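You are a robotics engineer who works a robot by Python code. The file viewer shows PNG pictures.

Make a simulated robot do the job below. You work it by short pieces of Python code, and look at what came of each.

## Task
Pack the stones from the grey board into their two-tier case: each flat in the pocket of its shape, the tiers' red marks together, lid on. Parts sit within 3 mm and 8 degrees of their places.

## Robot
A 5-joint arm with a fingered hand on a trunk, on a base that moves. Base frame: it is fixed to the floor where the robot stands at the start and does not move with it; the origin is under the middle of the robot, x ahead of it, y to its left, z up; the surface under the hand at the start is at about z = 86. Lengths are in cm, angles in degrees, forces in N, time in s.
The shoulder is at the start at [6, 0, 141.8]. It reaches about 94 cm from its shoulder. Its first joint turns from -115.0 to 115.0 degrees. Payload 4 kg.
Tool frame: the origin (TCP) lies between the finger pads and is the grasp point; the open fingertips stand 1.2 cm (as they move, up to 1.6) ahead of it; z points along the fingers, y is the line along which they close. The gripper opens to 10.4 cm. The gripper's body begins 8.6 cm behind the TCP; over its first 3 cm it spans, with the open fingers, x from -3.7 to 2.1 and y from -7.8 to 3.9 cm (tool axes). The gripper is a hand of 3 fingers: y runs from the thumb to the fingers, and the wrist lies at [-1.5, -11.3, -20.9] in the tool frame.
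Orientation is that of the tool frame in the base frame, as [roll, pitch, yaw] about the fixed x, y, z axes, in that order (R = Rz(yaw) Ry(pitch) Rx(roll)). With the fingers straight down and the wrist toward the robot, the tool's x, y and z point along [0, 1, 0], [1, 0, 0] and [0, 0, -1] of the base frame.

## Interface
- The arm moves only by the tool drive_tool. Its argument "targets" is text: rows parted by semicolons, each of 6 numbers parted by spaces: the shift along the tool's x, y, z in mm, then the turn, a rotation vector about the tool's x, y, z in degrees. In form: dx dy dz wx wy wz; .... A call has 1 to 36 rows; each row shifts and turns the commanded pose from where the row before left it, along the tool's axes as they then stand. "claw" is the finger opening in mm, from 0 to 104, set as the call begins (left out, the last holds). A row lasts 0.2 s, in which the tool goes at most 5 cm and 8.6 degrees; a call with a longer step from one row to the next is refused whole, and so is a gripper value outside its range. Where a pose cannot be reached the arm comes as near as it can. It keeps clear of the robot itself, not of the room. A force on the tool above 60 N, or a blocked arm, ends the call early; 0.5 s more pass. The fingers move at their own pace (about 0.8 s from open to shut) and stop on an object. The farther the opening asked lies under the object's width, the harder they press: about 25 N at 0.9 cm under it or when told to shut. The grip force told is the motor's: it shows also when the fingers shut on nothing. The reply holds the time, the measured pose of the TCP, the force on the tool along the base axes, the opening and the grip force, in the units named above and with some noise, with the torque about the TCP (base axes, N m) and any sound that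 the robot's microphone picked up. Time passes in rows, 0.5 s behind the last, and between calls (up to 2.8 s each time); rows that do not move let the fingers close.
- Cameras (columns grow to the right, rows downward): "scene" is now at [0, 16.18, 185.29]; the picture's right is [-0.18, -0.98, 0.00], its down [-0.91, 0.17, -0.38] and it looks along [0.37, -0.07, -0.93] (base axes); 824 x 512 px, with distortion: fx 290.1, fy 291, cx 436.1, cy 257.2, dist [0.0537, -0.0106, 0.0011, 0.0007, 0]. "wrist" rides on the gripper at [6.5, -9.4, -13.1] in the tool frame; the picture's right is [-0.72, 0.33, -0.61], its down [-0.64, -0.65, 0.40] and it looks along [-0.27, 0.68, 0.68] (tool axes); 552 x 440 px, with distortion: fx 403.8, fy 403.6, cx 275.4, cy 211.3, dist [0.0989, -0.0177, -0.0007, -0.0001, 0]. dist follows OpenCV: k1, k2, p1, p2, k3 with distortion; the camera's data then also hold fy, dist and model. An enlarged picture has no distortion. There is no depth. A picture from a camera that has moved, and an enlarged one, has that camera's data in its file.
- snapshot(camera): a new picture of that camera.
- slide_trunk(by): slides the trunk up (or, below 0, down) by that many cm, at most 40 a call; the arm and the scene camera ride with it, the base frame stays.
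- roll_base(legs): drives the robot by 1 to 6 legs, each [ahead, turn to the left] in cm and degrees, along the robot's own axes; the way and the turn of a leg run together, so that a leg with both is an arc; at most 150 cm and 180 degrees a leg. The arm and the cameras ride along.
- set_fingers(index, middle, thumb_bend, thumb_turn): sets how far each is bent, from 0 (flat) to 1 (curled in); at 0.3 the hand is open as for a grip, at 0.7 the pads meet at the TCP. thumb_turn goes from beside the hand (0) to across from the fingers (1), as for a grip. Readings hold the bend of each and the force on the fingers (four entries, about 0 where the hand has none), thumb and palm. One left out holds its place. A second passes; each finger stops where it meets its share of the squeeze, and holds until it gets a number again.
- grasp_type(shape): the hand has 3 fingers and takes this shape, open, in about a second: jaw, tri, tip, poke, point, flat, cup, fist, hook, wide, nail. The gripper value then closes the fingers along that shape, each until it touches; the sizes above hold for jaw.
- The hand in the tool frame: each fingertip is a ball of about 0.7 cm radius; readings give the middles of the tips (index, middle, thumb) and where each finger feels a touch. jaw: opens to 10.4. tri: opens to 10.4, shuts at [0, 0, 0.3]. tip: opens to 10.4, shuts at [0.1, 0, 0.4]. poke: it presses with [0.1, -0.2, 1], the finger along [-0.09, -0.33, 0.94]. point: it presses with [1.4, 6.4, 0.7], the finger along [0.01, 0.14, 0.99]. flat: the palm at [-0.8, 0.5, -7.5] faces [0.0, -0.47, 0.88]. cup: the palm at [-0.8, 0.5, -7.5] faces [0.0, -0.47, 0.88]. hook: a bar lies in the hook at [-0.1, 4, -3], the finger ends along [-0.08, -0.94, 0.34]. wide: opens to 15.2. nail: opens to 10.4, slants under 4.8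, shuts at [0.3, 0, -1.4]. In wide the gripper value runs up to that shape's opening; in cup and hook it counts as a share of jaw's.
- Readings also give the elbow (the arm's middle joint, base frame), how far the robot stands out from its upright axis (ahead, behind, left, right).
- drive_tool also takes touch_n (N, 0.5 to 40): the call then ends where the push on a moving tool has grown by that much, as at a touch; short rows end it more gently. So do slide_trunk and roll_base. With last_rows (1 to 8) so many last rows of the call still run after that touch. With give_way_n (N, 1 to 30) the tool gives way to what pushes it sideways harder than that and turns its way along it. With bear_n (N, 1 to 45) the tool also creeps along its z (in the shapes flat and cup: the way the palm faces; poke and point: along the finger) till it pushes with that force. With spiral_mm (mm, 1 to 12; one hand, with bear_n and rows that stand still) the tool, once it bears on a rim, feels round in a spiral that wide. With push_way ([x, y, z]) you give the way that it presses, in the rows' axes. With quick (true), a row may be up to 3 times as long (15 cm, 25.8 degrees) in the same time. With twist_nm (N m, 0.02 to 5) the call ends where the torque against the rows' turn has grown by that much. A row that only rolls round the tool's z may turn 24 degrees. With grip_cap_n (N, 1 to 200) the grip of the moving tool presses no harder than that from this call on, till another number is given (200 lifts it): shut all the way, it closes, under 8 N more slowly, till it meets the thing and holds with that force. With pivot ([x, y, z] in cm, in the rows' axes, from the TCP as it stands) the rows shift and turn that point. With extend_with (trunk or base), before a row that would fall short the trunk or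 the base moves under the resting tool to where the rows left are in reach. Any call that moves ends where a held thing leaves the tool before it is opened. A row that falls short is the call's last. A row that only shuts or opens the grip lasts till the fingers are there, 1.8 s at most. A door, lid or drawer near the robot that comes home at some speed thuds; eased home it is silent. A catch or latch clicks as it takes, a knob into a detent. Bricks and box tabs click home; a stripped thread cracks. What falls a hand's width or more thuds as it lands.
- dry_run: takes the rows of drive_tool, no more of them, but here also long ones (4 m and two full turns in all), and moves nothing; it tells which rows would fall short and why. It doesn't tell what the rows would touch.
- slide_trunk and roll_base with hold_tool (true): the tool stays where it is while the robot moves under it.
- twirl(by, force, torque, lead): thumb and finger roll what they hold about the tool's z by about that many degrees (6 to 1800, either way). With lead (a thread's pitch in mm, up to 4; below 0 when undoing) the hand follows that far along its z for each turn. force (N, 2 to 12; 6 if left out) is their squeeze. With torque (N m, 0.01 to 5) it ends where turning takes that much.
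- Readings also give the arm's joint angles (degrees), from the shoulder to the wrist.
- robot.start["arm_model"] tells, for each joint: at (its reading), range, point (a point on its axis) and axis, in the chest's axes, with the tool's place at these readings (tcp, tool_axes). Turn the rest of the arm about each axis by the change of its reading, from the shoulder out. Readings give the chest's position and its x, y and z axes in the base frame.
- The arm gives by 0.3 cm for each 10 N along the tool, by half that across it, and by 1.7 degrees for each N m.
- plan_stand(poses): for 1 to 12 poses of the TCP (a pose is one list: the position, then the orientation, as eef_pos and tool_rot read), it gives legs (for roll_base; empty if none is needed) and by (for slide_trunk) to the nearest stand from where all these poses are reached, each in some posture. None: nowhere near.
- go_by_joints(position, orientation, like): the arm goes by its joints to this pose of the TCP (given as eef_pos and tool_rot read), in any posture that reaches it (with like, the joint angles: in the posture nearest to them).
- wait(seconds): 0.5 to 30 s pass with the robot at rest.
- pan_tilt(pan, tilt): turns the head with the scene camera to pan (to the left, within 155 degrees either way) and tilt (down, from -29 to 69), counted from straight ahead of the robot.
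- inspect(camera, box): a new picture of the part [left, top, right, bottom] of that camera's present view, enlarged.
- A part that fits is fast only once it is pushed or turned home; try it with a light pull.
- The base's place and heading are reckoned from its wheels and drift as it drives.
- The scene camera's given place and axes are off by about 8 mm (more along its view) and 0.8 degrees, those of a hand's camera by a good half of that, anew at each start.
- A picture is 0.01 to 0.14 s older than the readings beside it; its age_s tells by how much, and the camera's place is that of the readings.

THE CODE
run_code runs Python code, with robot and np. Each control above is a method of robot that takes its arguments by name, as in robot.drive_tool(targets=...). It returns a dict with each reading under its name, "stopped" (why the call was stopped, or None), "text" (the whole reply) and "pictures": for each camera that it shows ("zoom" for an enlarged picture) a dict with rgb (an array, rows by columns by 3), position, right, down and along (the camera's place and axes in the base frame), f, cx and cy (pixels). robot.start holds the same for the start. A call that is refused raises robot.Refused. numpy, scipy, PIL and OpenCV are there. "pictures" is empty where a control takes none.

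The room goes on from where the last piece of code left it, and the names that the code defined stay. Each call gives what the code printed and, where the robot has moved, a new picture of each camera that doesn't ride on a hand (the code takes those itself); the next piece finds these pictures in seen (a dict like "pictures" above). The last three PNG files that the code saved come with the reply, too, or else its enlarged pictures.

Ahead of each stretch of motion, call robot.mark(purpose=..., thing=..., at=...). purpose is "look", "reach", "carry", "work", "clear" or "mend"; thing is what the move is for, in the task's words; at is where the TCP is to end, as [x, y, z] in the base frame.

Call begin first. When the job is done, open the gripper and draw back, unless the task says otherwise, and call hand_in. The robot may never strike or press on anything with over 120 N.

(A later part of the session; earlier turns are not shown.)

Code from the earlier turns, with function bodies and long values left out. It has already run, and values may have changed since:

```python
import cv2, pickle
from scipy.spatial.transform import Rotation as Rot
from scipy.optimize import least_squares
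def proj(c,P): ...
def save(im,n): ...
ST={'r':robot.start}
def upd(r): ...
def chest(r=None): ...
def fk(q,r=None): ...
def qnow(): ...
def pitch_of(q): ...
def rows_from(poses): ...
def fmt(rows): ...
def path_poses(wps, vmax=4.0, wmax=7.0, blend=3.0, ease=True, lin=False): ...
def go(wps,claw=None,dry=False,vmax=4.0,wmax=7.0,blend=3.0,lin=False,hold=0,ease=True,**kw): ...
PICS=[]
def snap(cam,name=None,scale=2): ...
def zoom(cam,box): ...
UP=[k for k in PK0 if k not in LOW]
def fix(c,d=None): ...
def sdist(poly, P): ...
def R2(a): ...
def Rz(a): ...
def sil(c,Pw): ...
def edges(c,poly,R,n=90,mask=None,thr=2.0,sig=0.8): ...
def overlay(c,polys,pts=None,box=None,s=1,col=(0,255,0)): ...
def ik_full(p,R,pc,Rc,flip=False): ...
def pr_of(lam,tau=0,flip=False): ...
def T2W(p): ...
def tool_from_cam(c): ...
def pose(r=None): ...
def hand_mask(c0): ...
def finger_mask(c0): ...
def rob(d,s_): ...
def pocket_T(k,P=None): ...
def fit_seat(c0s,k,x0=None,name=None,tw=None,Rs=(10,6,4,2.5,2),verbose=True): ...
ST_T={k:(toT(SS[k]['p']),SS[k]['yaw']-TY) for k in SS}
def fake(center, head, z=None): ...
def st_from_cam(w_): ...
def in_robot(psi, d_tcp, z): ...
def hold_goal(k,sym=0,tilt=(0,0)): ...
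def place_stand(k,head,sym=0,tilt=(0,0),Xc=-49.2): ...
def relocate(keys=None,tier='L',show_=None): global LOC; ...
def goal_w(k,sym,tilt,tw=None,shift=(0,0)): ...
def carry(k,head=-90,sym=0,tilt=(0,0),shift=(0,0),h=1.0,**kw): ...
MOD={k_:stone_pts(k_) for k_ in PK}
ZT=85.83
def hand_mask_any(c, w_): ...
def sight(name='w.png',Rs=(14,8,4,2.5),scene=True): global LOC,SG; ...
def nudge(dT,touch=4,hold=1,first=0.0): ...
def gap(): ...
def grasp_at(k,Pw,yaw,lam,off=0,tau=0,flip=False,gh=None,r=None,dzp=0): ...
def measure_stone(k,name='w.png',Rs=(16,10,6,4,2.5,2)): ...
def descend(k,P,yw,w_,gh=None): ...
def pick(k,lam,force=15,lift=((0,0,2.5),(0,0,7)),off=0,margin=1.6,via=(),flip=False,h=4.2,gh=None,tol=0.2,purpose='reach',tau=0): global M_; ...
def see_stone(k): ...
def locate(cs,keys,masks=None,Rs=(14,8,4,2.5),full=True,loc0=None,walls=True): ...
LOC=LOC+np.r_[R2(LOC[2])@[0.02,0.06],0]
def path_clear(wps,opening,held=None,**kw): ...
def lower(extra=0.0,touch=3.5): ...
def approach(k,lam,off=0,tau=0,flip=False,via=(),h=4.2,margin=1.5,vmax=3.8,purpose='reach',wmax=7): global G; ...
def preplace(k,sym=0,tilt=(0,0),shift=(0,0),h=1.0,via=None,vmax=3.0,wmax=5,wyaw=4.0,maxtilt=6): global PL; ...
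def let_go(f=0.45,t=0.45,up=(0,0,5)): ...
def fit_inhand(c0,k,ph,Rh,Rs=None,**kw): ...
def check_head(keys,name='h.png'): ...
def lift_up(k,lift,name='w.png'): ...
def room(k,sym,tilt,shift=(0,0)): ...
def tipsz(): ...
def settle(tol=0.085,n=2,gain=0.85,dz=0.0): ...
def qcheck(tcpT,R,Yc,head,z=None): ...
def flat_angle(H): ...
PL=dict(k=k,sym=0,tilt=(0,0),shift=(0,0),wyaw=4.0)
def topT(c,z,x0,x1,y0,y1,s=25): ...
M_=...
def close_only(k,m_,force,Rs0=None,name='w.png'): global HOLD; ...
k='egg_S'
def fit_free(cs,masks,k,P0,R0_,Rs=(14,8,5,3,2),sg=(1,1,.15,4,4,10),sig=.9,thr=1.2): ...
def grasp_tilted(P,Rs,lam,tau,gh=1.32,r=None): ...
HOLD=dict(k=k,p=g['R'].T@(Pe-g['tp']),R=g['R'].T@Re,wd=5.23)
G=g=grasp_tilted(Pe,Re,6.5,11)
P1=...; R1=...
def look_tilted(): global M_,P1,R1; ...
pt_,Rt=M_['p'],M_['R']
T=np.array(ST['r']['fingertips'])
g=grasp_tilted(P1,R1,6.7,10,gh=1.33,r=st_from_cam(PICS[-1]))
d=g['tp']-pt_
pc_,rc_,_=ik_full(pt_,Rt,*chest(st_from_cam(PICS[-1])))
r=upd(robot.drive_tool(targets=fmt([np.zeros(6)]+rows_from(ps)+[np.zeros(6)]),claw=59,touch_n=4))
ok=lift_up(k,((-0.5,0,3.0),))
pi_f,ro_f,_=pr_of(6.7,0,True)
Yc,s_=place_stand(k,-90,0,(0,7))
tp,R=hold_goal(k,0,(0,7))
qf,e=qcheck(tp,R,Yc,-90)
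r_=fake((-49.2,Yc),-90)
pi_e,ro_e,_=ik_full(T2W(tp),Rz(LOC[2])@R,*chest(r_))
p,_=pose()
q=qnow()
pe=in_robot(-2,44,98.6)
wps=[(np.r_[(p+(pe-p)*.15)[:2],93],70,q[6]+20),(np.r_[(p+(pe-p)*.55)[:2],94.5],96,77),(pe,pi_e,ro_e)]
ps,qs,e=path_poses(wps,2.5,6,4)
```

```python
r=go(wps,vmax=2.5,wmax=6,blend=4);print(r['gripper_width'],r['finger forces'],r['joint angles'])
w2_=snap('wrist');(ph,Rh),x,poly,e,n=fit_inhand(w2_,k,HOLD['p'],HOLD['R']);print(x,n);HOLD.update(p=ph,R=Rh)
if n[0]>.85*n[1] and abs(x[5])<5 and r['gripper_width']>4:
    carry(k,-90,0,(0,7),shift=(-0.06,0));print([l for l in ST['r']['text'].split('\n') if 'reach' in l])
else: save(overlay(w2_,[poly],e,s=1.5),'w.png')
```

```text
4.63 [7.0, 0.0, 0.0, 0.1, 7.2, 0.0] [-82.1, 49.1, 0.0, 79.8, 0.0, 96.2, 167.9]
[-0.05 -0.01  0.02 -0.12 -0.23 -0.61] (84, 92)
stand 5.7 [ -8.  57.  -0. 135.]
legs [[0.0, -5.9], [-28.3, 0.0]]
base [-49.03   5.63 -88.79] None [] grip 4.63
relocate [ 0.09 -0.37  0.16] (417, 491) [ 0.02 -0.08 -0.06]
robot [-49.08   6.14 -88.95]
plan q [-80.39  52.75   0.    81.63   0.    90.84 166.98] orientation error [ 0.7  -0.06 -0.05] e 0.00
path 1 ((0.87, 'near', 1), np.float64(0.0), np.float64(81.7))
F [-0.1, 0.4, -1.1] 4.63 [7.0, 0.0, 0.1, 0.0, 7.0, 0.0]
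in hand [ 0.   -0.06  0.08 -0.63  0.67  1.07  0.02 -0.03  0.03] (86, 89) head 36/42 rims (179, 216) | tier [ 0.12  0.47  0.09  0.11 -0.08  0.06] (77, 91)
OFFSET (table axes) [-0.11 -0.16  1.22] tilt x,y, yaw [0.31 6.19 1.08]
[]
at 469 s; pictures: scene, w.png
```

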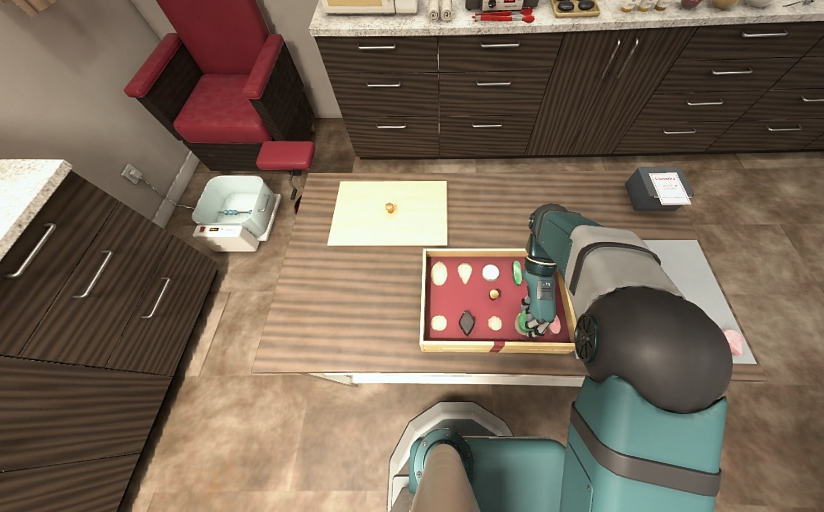

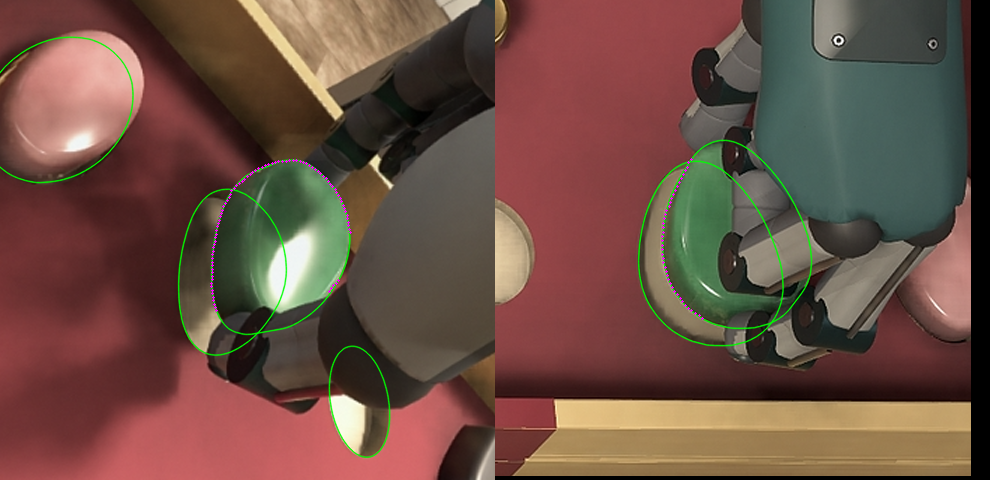

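```python
lower();sight(name='a.png');print('gap',gap(),ST['r'].get('touch'))
if settle() and abs(SG['er'][2])<2: let_go(f=0.3,t=0.5,up=(0.3,0,5))
```

```text
move [ 0.06  0.21 -0.96] to depth -0.25 er [-1.19  0.06  0.09] clear (0.26, 'near', 1)
stop: None F [-0.9, -0.3, 1.3] [7.1, 0.0, 0.1, 0.0, 8.9, 0.1]
in hand [-0.03 -0.    0.01 -0.31 -0.72 -0.07  0.01 -0.01  0.01] (91, 91) head 37/41 rims (165, 206) | tier [ 0.03 -0.05  0.01  0.1  -0.05  0.05] (67, 83)
OFFSET (table axes) [-0.06 -0.03  0.32] tilt x,y, yaw [-0.46  6.77 -0.27]
gap 0.07725772485647475 [[-0.01, 2.61, 0.43], None, [0.11, -2.8, 0.42]]
  off [-0.   -0.03] yaw -0.3 tips [1.9  7.75 1.08]
tips [ 3.02 -0.22 -3.19] open to 56 side -0.05
F [-0.3, -0.3, 0.4] 5.59 [0.0, 0.0, 0.0, 0.0, 0.0, 0.1]
seat egg_S dxyz [-0.07 -0.01  0.05] yaw,tilt [ 0.48 -0.89  0.32] (82, 83) [(array([0.01, 0.02, 0.07, 0.16]), (99, 116))]
DONE 14
at 473 s; pictures: scene, a.png, w.png
```

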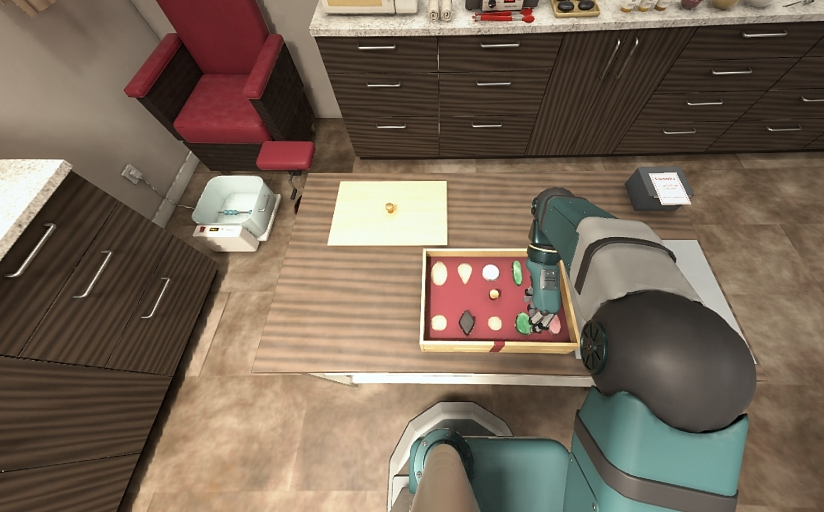

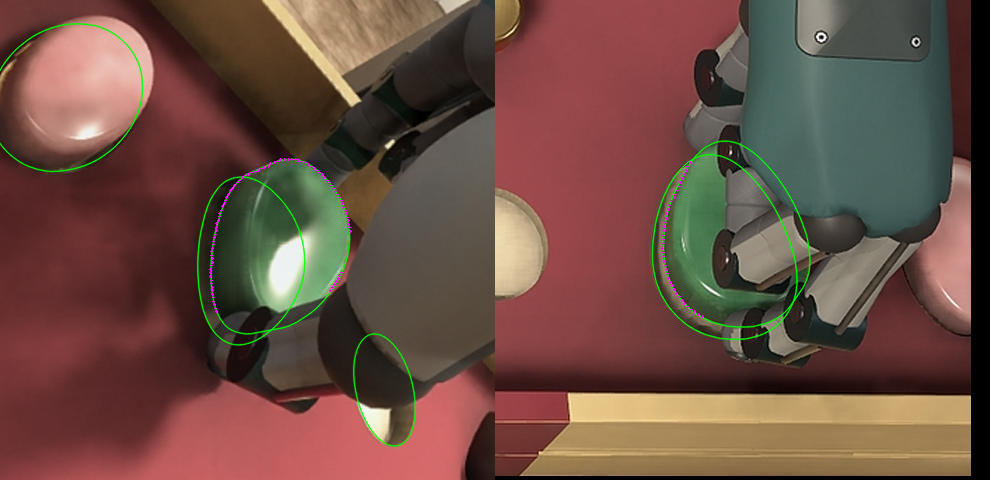

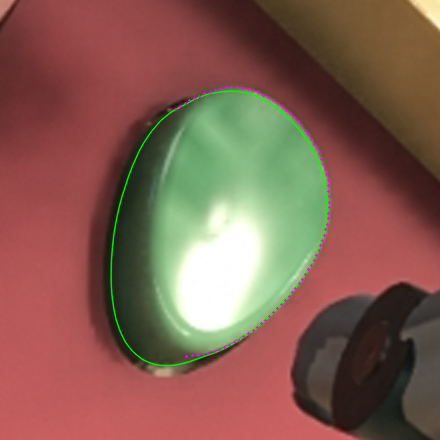

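```python
k='circ_S';relocate(tier='U');g=grasp_at(k,T2W(ST_T[k][0]),ST_T[k][1]+LOC[2],-3);p,_=pose();q=qnow()
via=[(np.r_[(p+(g['tp']-p)*.45)[:2],100],90,85)]
ok=pick(k,-3,force=9,via=via,lift=((0,0,2.5),(-1,12,9.5)),gh=1.3,tol=0.13,margin=1.5);print(ok,HOLD['p'])
check_head(['egg_S'])
```

```text
relocate [-0.14 -0.32 -0.06] (430, 492) [ 0.03 -0.07 -0.05]
robot [-49.1    6.16 -88.97]
at grasp: clear (14.88, 'right', 12) e 0.00
path 1 ((2.54, 'right', 0), np.float64(0.0), np.float64(101.6))
al -38 (0, 0) wd 3.1 [-42.55  52.56   0.    91.76   0.    -1.43   4.98] F [-0.4, 0.8, 0.3] 4.62
stone [ 54.21 -28.29  86.45] moved [-0.1   0.33 -0.08] yaw -6.6 d 1.4 inliers 68 68
second look [ 0.1  -0.07  0.  ] -0.5 66 67 al -38.7 to go: across -0.01 along -0.16 up 0.02
closed 2.62 [8.0, 0.0, 0.1, 0.1, 8.1, 0.0] [[0.13, 1.57, 0.41], None, [0.1, -1.67, 0.35]] F [0.0, 0.6, -0.4]
shift on closing [-0.06  0.33  0.05  0.03  0.    0.1 ] (95, 95)
lift path ((13.03, 'right', 5), np.float64(0.0), np.float64(113.8))
shift on lifting [-0.01  0.01 -0.   -0.17  0.38  0.93] (95, 96) 2.62 [8.0, 0.1, 0.1, 0.0, 8.1, 0.1]
True [0.03 0.04 1.59]
seat egg_S dxyz [ 0.11 -0.16 -0.56] yaw,tilt [1.35 1.63 1.17] (139, 140) [(array([-0.06,  0.  , -0.07,  0.18]), (174, 235))]
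at 484 s; pictures: scene, a.png, w.png, h.png
```

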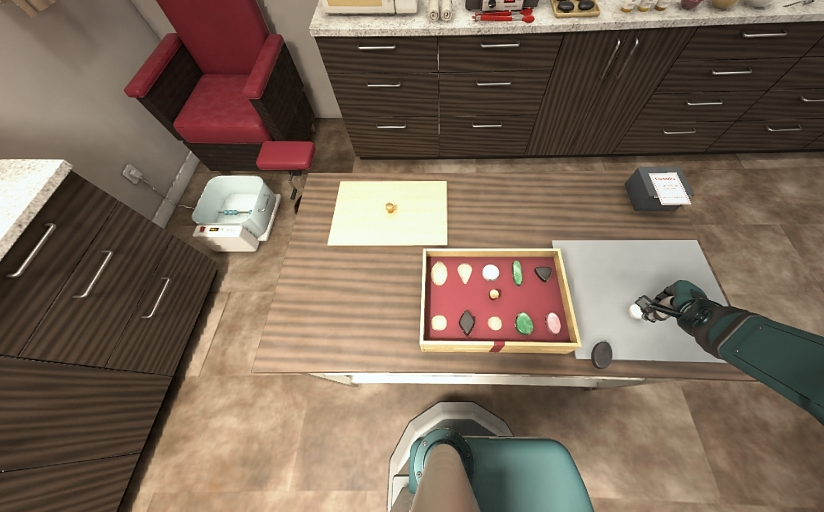

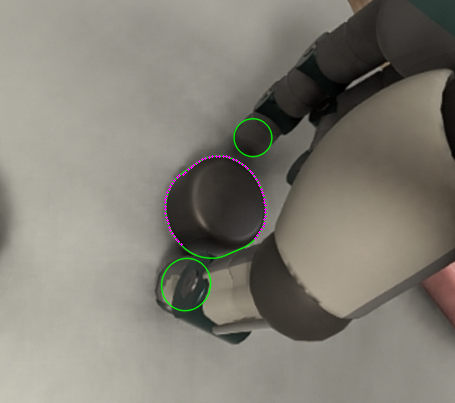

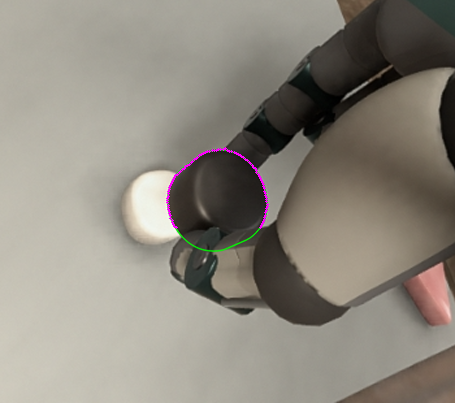

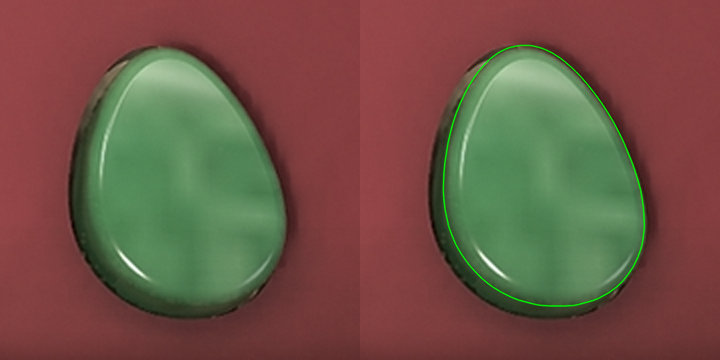

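```python
if preplace(k):
    sight();lower();sight(name='a.png');print('gap',gap(),ST['r'].get('touch'))
    if settle(): let_go(f=0.45,t=0.45,up=(0,0,5))
```

```text
plan q [-86.07  23.84   0.   139.44   0.   -20.33   4.49] orientation error [-0.   -0.   33.31] e 0.00
path 2 ((1.32, 'near', 6), np.float64(0.0), np.float64(139.5))
F [-0.6, 0.1, 0.3] 2.48 [8.0, 0.0, 0.0, 0.0, 8.2, 0.1]
in hand [-0.08 -0.01 -0.01  0.05  0.79  0.56 -0.02  0.03 -0.02] (93, 95) head 37/39 rims (185, 236) | tier [ 0.12  0.15  0.17  0.04 -0.04  0.01] (174, 183)
OFFSET (table axes) [-0.11  0.07  1.04] tilt x,y, yaw [ 0.89 -0.48 33.54]
move [ 0.12 -0.03 -1.15] to depth 0.12 er [-0.    0.   34.84] clear (0.92, 'near', 6)
stop: None F [0.0, -0.5, -0.8] [8.2, 0.0, 0.0, 0.0, 8.2, 0.0]
in hand [-0.01 -0.03  0.04  0.25  1.95 -0.29 -0.02  0.05 -0.03] (90, 96) head 13/45 rims (180, 228) | tier [-0.01 -0.1  -0.07  0.13 -0.07 -0.03] (153, 159)
OFFSET (table axes) [ 0.1   0.05 -0.09] tilt x,y, yaw [ 1.68 -1.28 34.48]
gap 0.031426818865360626 [[0.11, 1.49, 0.35], None, [0.22, -1.64, 0.37]]
  off [0.1  0.05] yaw 34.5 tips [1.01 7.34 1.23]
stop: None F [-0.3, 0.6, -0.7] [8.3, 0.1, 0.0, 0.0, 8.2, 0.1]
in hand [-0.03 -0.09  0.11 -0.08  3.29  0.07 -0.04  0.11 -0.06] (88, 95) head 40/46 rims (166, 216) | tier [-0.03 -0.07  0.1   0.04 -0.12  0.01] (153, 158)
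OFFSET (table axes) [-0.03  0.21  0.03] tilt x,y, yaw [ 4.73 -2.41 34.52]
  off [-0.03  0.21] yaw 34.5 tips [1.02 7.36 1.24]
stop: None F [-0.9, 0.2, -0.1] [8.5, 0.1, 0.0, 0.0, 8.5, 0.0]
in hand [ 0.06  0.07 -0.07 -0.31 -3.86 -1.1   0.   -0.01  0.  ] (95, 97) head 39/39 rims (184, 231) | tier [ 0.18  0.12 -0.07  0.07 -0.09 -0.03] (153, 160)
OFFSET (table axes) [ 0.03 -0.19 -0.05] tilt x,y, yaw [ 1.13 -0.64 33.38]
  off [ 0.03 -0.19] yaw 33.4 tips [1.01 7.34 1.2 ]
at 489 s; pictures: scene, w.png, a.png
```

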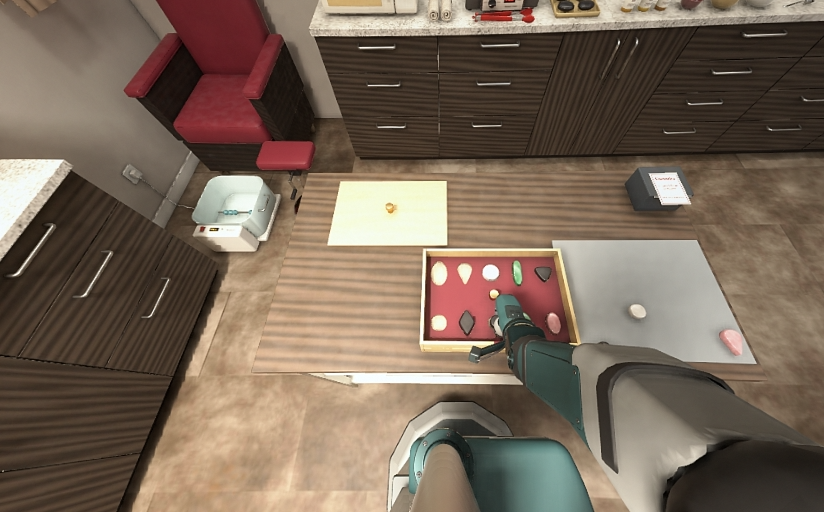

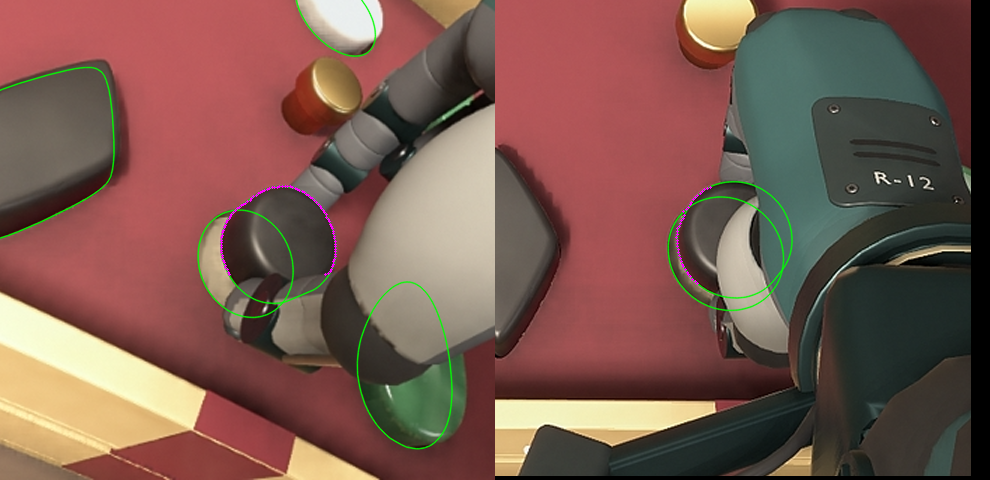

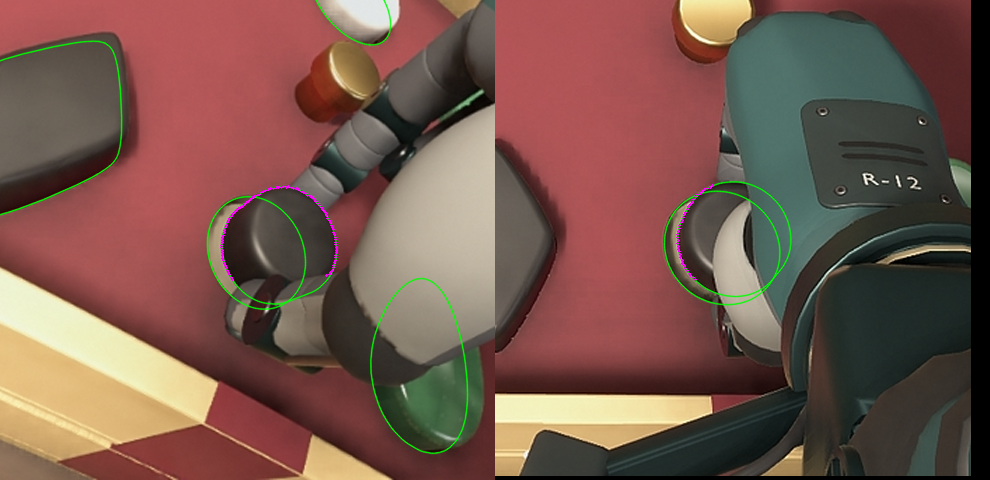

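```python
def sight0(name='a.png'):
    # as sight, but with the hold taken as unchanged (checked on the outline)
    global SG,LOC
    k=PL['k'];w_=snap('wrist');c=fix(w_);p,R=tool_from_cam(w_);poly=sil(c,(MOD[k]@HOLD['R'].T+HOLD['p'])@R.T+p);hm=hand_mask(w_)
    e=edges(c,poly,2.5,n=140,mask=hm,thr=1.5,sig=.7);d=np.abs(sdist(poly,e));n=(int((d<1.1).sum()),len(d))
    if n[0]<0.6*n[1] or n[0]<35: print('hold changed?',n);return sight(name=name)
    m=hm|finger_mask(w_);cv2.fillConvexPoly(m,np.round(poly).astype(np.int32),1);m=cv2.dilate(m,np.ones((5,5),np.uint8));L=locate([c],UP,[m],Rs=(10,6,4,2.5))
    Pw,Rs_=goal_w(k,PL['sym'],(0,0),L['tw']);sw=p+R@HOLD['p'];er=np.degrees(Rot.from_matrix(R@HOLD['R']@Rs_.T).as_rotvec());off=sw-Pw+SG['bias']
    print('outline',n,'| tier',L['x'],L['n']);print('OFFSET (table axes)',Rz(-LOC[2])@off,'tilt x,y, yaw',Rz(-LOC[2])@er)
    SG=dict(w=w_,L=L,p=p,R=R,sw=sw,Pw=Pw,off=Rz(-LOC[2])@off,er=Rz(-LOC[2])@er,bias=SG['bias']);LOC=L['loc'].copy()
    if name: save(np.hstack([overlay(c,[],s=2,box=(130,170,350,380)),overlay(c,[poly,proj(c,L['tw'](pocket_T(k)))],e,s=2,box=(130,170,350,380))]),name)
    return SG
def settle(tol=0.1,n=2,gain=0.8,dz=0.0):
    for i in range(n+1):
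        o=SG['off'][:2]-np.array(PL['shift']);print('  off',o,'yaw %.1f'%SG['er'][2],'tips',tipsz())
        if np.linalg.norm(o)<=tol: return True
        if i==n or np.abs(o).max()>0.45: return False
        nudge([-gain*o[0],-gain*o[1],dz if i==0 else 0],first=0.02 if dz<=0 else dz,hold=1);sight0()
sight0()
if settle(n=1): let_go(f=0.45,t=0.45,up=(0,0,5))
```

```text
outline (96, 97) | tier [ 0.    0.    0.    0.07 -0.09 -0.03] (155, 163)
OFFSET (table axes) [ 0.03 -0.19 -0.05] tilt x,y, yaw [ 1.13 -0.64 33.38]
  off [ 0.03 -0.19] yaw 33.4 tips [1.01 7.34 1.2 ]
stop: None F [1.2, 0.7, -0.2] [8.6, 0.0, 0.0, 0.1, 8.4, 0.0]
outline (95, 97) | tier [-0.16 -0.06 -0.02 -0.01 -0.05 -0.  ] (154, 162)
OFFSET (table axes) [ 0.03 -0.13  0.03] tilt x,y, yaw [ 1.31 -0.6  33.38]
  off [ 0.03 -0.13] yaw 33.4 tips [1.09 7.42 1.28]
at 490 s; pictures: scene, a.png
```

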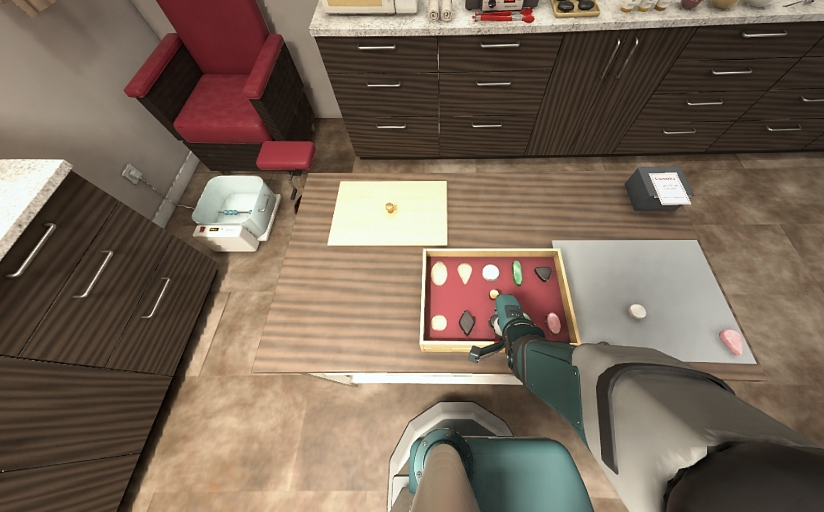

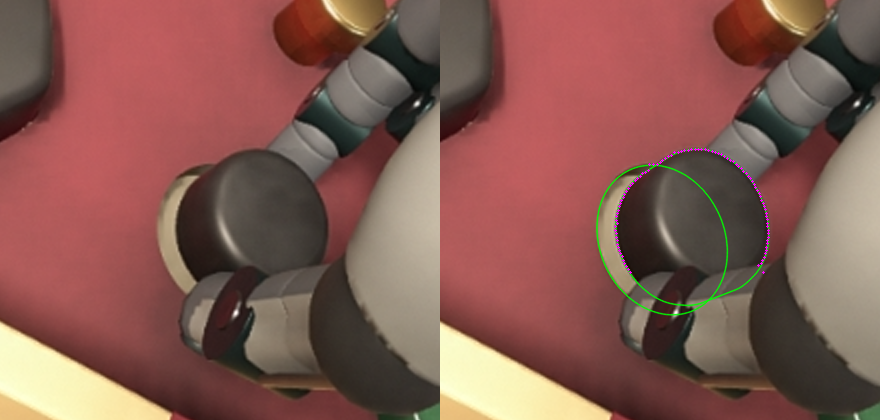

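```python
if settle(n=1,gain=0.9,dz=-0.08): let_go(f=0.45,t=0.45,up=(0,0,5))
```

```text
off [ 0.03 -0.13] yaw 33.4 tips [1.09 7.42 1.28]
stop: None F [0.5, 0.5, 0.0] [8.5, 0.0, 0.0, 0.0, 8.4, 0.0]
outline (93, 97) | tier [-0.04  0.2   0.06  0.16 -0.1  -0.04] (154, 162)
OFFSET (table axes) [-0.09 -0.   -0.01] tilt x,y, yaw [ 1.14 -0.56 33.67]
  off [-0.09 -0.  ] yaw 33.7 tips [1.05 7.38 1.24]
tips [ 1.9  -0.2  -2.22] open to 36 side -0.02
F [0.5, 0.2, -0.8] 3.35 [0.0, 0.0, 0.0, 0.1, 0.1, 0.0]
seat circ_S dxyz [-0.01  0.05  0.14] yaw,tilt [-0.06 -2.16  0.07] (46, 49) [(array([ 0.07, -0.13,  0.06,  0.07]), (204, 229))]
DONE 15
at 493 s; pictures: scene, a.png, w.png
```

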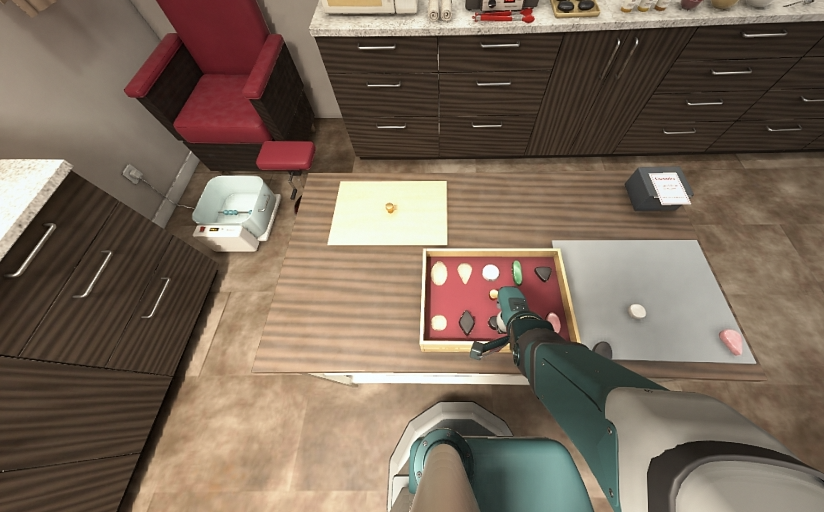

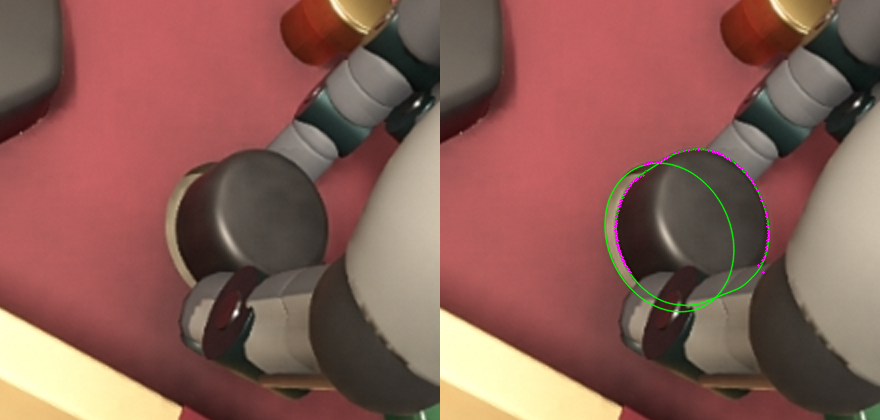

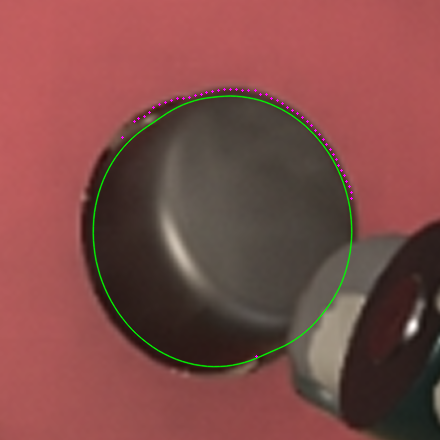

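```python
k='oval_M';relocate(tier='U');P,yw,n=see_stone(k)
f_=lambda l:grasp_at(k,T2W(ST_T[k][0]),ST_T[k][1]+LOC[2],l)['al'];lam=float(least_squares(lambda x:f_(x[0]),[5],diff_step=.01).x[0]);print(lam)
wv_circ=[c for c in PICS if c['cam']=='wrist' and 'dist' in c][-1]
r=approach(k,lam,margin=1.3)
if not r['stopped'] and np.linalg.norm(r['contact_force'])<3:
    P,yw,w_=measure_stone(k,name='w.png')
    if np.linalg.norm(P-T2W(ST_T[k][0]))<0.7:
        M_=descend(k,P,yw,w_,1.3)
        if M_: print('ends',[M_['R'].T@(M_['P']+Rz(M_['yw'])@[s*3.3,0,1.3]-M_['p']) for s in(1,-1)],ST['r']['fingertips'],ST['r']['finger forces'],G['dev'])
S=snap('scene');u,v=proj(fix(S),T2W(pocket_T('circ_S',np.zeros((1,2)))[0]));hz=zoom('scene',[u-68,v-50,u+68,v+35]);x,V=fit_seat([wv_circ,hz],'circ_S',Rs=(6,4,3,2),name='h.png')
```

```text
relocate [-0.1  -0.25 -0.13] (396, 470) [ 0.13 -0.12  0.02]
robot [-49.07   6.2  -89.01]
head view oval_M [-0.02  0.01  0.  ] -0.6 39
6.753037726698175
at grasp: clear (4.02, 'near', 8) e 0.00
path 1 ((2.07, 'near', 5), np.float64(0.0), np.float64(139.8))
al -0 (0, 0) wd 6.7 [-52.88  35.75   0.   133.71   0.   -26.98 -11.13] F [0.4, 0.9, -0.1] 8.31
stone [43.37 -9.53 86.59] moved [0.05 0.03 0.06] yaw -23.0 d -0.2 inliers 85 85
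second look [0.04 0.04 0.  ] -0.2 61 62 al 0.6 to go: across 0.05 along 0.14 up -0.02
ends [array([0.06, 3.3 , 0.37]), array([ 0.11, -3.3 ,  0.36])] [[-0.02, 4.76, 0.38], [-0.92, -0.4, -4.82], [0.07, -4.8, 0.27]] [0.0, 0.1, 0.0, 0.0, 0.1, 0.0] (1, 1)
seat circ_S dxyz [-0.04  0.04  0.12] yaw,tilt [0.28 1.89 4.02] (112, 125) [(array([0.17, 0.12, 0.18, 0.07]), (202, 227)), (array([ 0.02, -0.01, -0.06, -0.01]), (283, 350))]
at 498 s; pictures: scene, w.png, a.png, h.png
```

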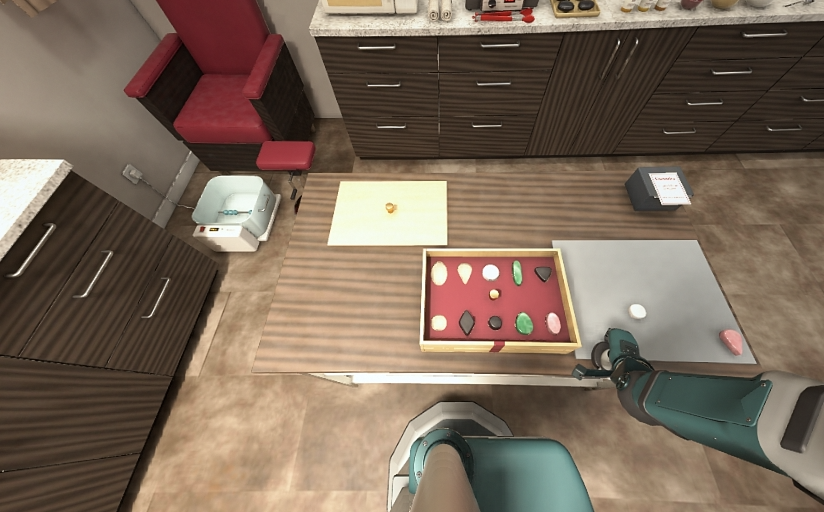

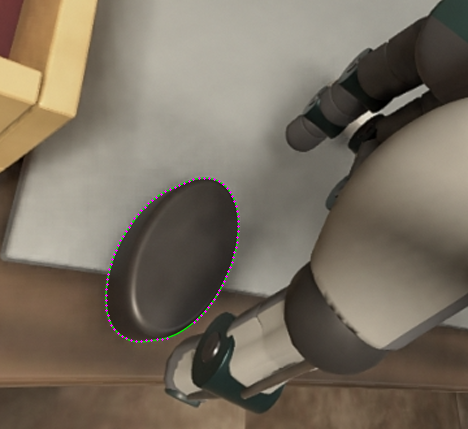

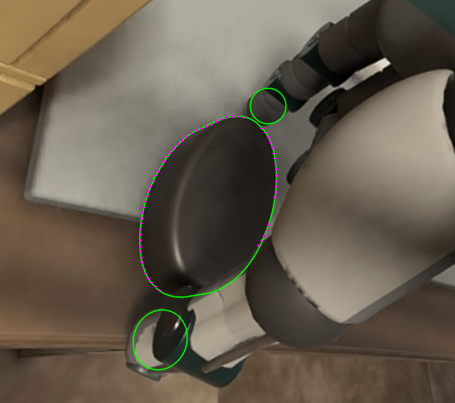

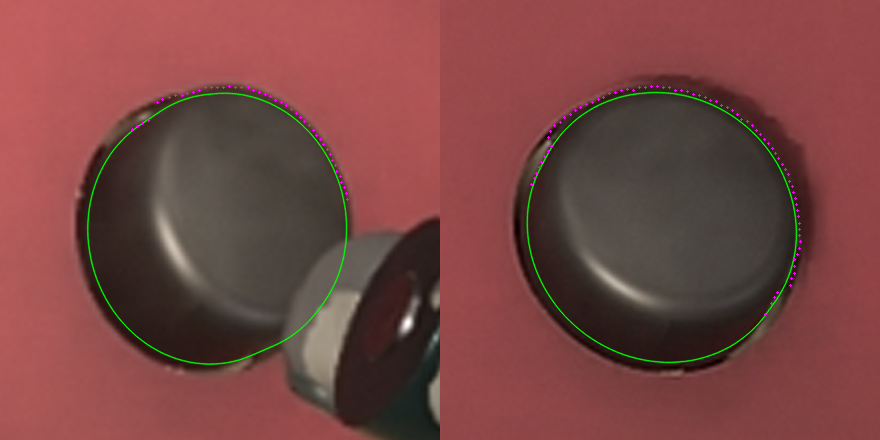

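```python
ok=close_only(k,M_,8.5,name='a.png');print(ok)
if ok:
    lift_up(k,((0,0,2.5),(0.5,-0.5,8),(8,5,10.3)));print(HOLD['p'],ST['r']['fingertips'])
    for t_ in (-5,-7,-9,-11,-13): print(t_,room(k,0,(0,t_),(0.012*-t_,0)),np.round(place_stand(k,-90,0,(0,t_))[0],1))
```

```text
closed 6.55 [3.7, 0.0, 0.0, 0.0, 4.3, 0.0] [[0.0, 3.2, 0.4], None, [0.01, -3.42, 0.28]] [[0.04, 3.7, 0.39], [-0.88, -0.3, -4.92], [0.0, -4.01, 0.31]] F [-0.3, 0.3, -0.2]
shift on closing [-0.06  0.    0.01 -0.02  0.04  0.07] (98, 99)
True
lift path ((2.5, 'right', 75), np.float64(0.0), np.float64(135.0))
shift on lifting [-0.01  0.02  0.03  0.01 -0.75  0.15] (93, 93) 6.17 [7.2, 0.0, 0.1, 0.1, 7.3, 0.1]
[0.29 0.03 1.61] [[0.04, 3.7, 0.39], [-0.86, -0.21, -5.94], [-0.01, -3.83, 0.25]]
-5 ((-0.16, 'far', 1), 'low end -0.22', 'centre 0.04') 25.4
-7 ((-0.08, 'far', 1), 'low end -0.19', 'centre 0.17') 25.1
-9 ((0.08, 'far', 1), 'low end -0.15', 'centre 0.31') 24.8
-11 ((0.3, 'far', 1), 'low end -0.11', 'centre 0.46') 24.6
-13 ((0.54, 'far', 1), 'low end -0.07', 'centre 0.60') 24.4
at 501 s; pictures: scene, a.png, w.png
```

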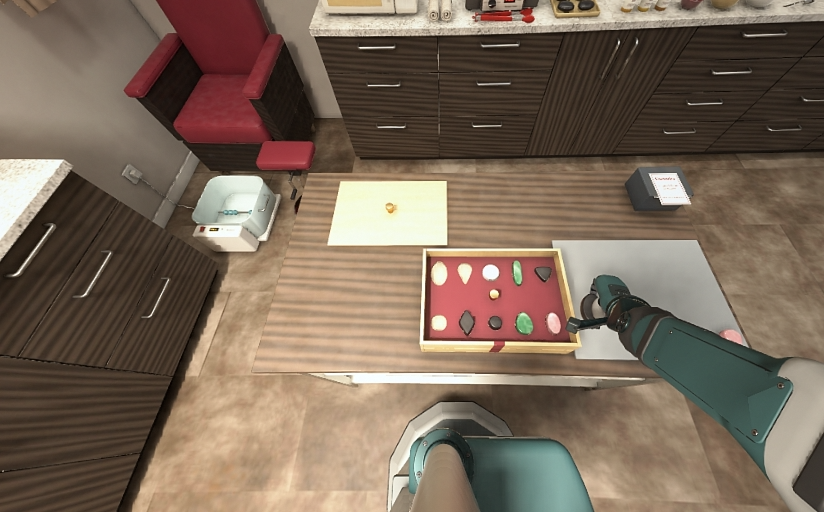

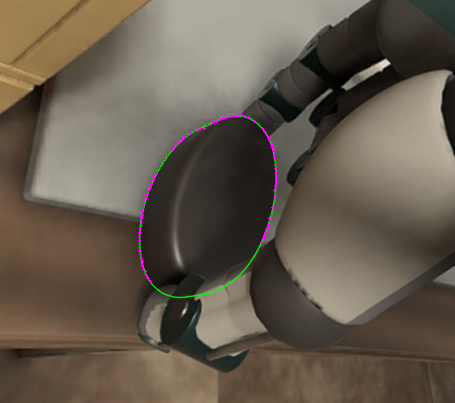

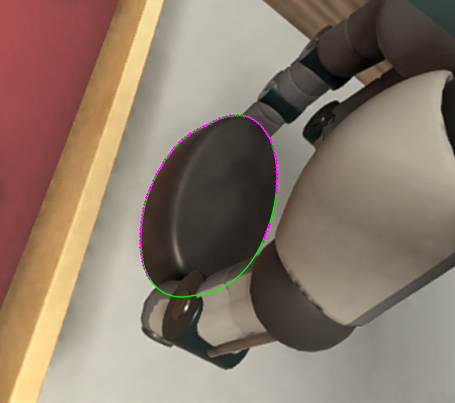

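```python
carry(k,-90,0,(0,-11),shift=(0.06,0));print([l for l in ST['r']['text'].split('\n') if 'reach' in l])
```

```text
stand 24.6 [-6. 41. 19. 42.]
legs [[-18.4, -1.0]]
base [-49.01  24.24 -90.12] None [] grip 6.17
relocate [ 0.17 -0.24  0.11] (406, 436) [ 0.08 -0.12 -0.07]
robot [-49.11  24.59 -90.23]
plan q [-83.91  35.33   0.   120.45   0.   -24.16  -8.05] orientation error [ 0.05 -0.    0.  ] e 0.00
path 1 ((0.89, 'far', 0), np.float64(0.0), np.float64(127.0))
F [-0.7, -1.7, -1.2] 6.15 [7.1, 0.1, 0.0, 0.0, 7.3, 0.0]
in hand [-0.01 -0.    0.02 -0.49 -0.07 -1.02 -0.03 -0.01 -0.03] (92, 93) head 41/41 rims (76, 79) | tier [ 0.15  0.03  0.22  0.14  0.03 -0.03] (65, 65)
OFFSET (table axes) [-0.03 -0.03  1.53] tilt x,y, yaw [ -0.13 -10.56  -1.13]
[]
at 506 s; pictures: scene, w.png
```

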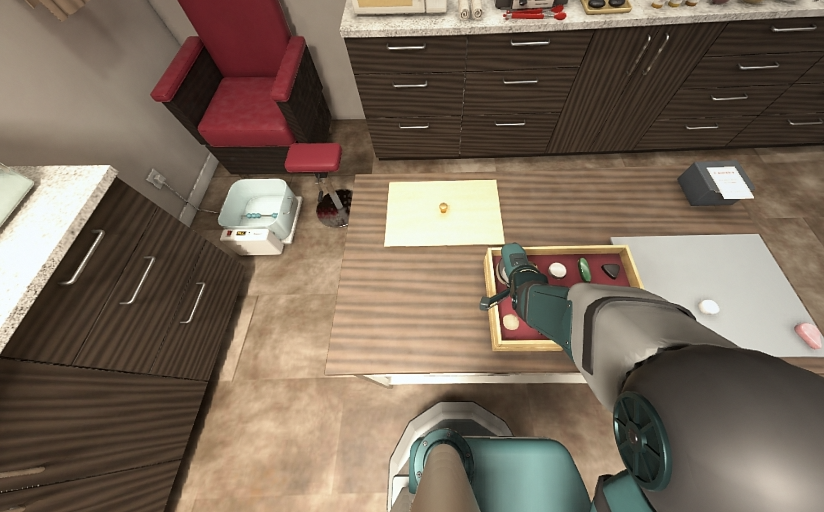

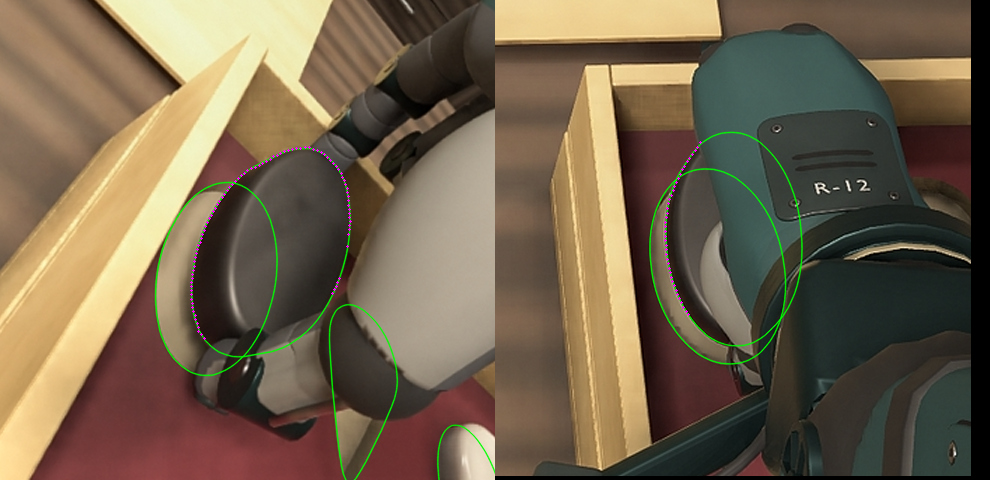

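```python
SG0=dict(SG);H0=dict(HOLD)
lower();print(ST['r'].get('touch'));sight0();print(tipsz())
def head_offset(name='z.png'):
    # stone against pocket as the head camera sees them; height from the wrist measurement
    k=PL['k'];S=snap('scene');u,v=proj(fix(S),SG['sw']);z_=fix(zoom('scene',[max(0,u-70),max(0,v-40),min(823,u+70),min(511,v+48)]));ms=hand_mask_any(z_,SG['w'])
    Pst=(MOD[k]@HOLD['R'].T+HOLD['p'])@SG['R'].T+SG['p'];m2=ms.copy();cv2.fillConvexPoly(m2,np.round(sil(z_,Pst)).astype(np.int32),1)
    Ls=locate([z_],UP,[cv2.dilate(m2,np.ones((7,7),np.uint8))],Rs=(12,6,4,2.5));P0=goal_w(k,0,(0,0),Ls['tw'])[0];Pst=Pst-SG['Pw']+P0+SG['bias'];x=np.zeros(2)
    mk=lambda x:sil(z_,Pst+[x[0],x[1],0])
    for Rr in (4,2.5,2):
        e=edges(z_,mk(x),Rr,n=160,mask=ms,thr=1.2,sig=.9)
        if len(e)>5: x=least_squares(lambda x:np.r_[rob(sdist(mk(x),e),Rr/4)/1.2,x/.15],x).x
    print('head sees the stone shifted by',R2(-LOC[2])@x,len(e),'rims',Ls['n']);u,v=mk(x).mean(0)
    save(np.hstack([overlay(z_,[],s=2.5,box=(u-110,v-110,u+110,v+110)),overlay(z_,[mk(0*x),proj(z_,Ls['tw'](pocket_T(k)))],e,s=2.5,box=(u-110,v-110,u+110,v+110))]),name);return R2(-LOC[2])@x
head_offset()
```

```text
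move [ 0.08  0.06 -1.04] to depth -0.49 er [-1.06  0.04 -0.07] clear (0.4, 'far', 1)
stop: stopped in row 5: th F [-0.6, 0.6, -0.8] [7.2, 0.0, 0.0, 0.0, 7.4, 0.1]
[[0.03, 3.22, 0.35], None, [0.03, -3.32, 0.31]]
outline (89, 91) | tier [-0.01 -0.03 -0.    0.14  0.02 -0.03] (54, 54)
OFFSET (table axes) [0.13 0.02 0.69] tilt x,y, yaw [ -1.03 -10.97  -0.08]
[2.64 8.13 1.29]
head sees the stone shifted by [-0.03 -0.02] 51 rims (84, 91)
at 507 s; pictures: scene, a.png, z.png
```

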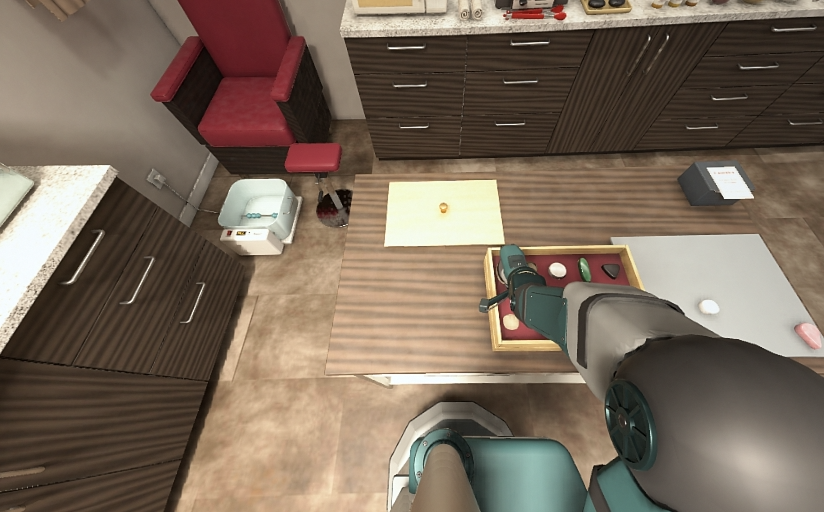

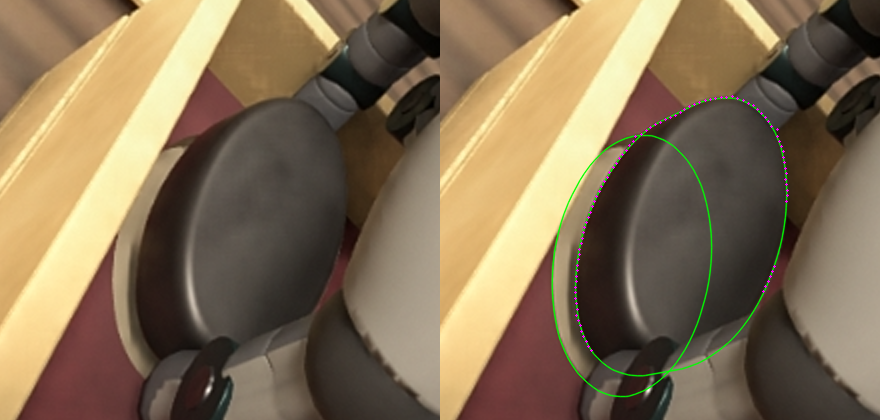

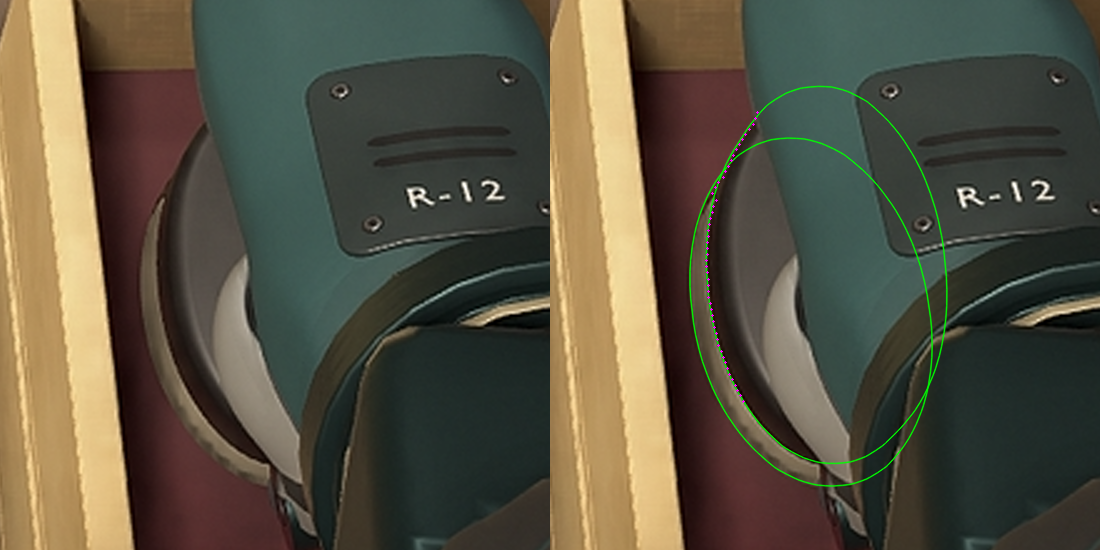

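```python
nudge([-0.07,0,-0.17],touch=4,first=-0.05);sight0();print(tipsz(),ST['r'].get('touch'));x=head_offset()
o=SG['off'][:2]+x/2-np.array(PL['shift']);print(o)
if np.linalg.norm(o)<0.1 and np.linalg.norm(ST['r']['contact_force'])<2.5: let_go(f=0.25,t=0.5,up=(-0.5,0,4.8))
```

```text
stop: None F [1.2, -0.9, 2.2] [7.6, 0.0, 0.0, 0.0, 11.2, 0.0]
outline (92, 92) | tier [-0.02  0.08  0.    0.08  0.02 -0.01] (54, 54)
OFFSET (table axes) [0.07 0.03 0.65] tilt x,y, yaw [ -1.05 -10.82  -0.06]
[2.58 8.09 1.25] [[0.04, 3.36, 0.4], None, [0.12, -3.58, 0.64]]
head sees the stone shifted by [-0.04 -0.03] 45 rims (81, 86)
[-0.01  0.02]
at 508 s; pictures: scene, a.png, z.png
```

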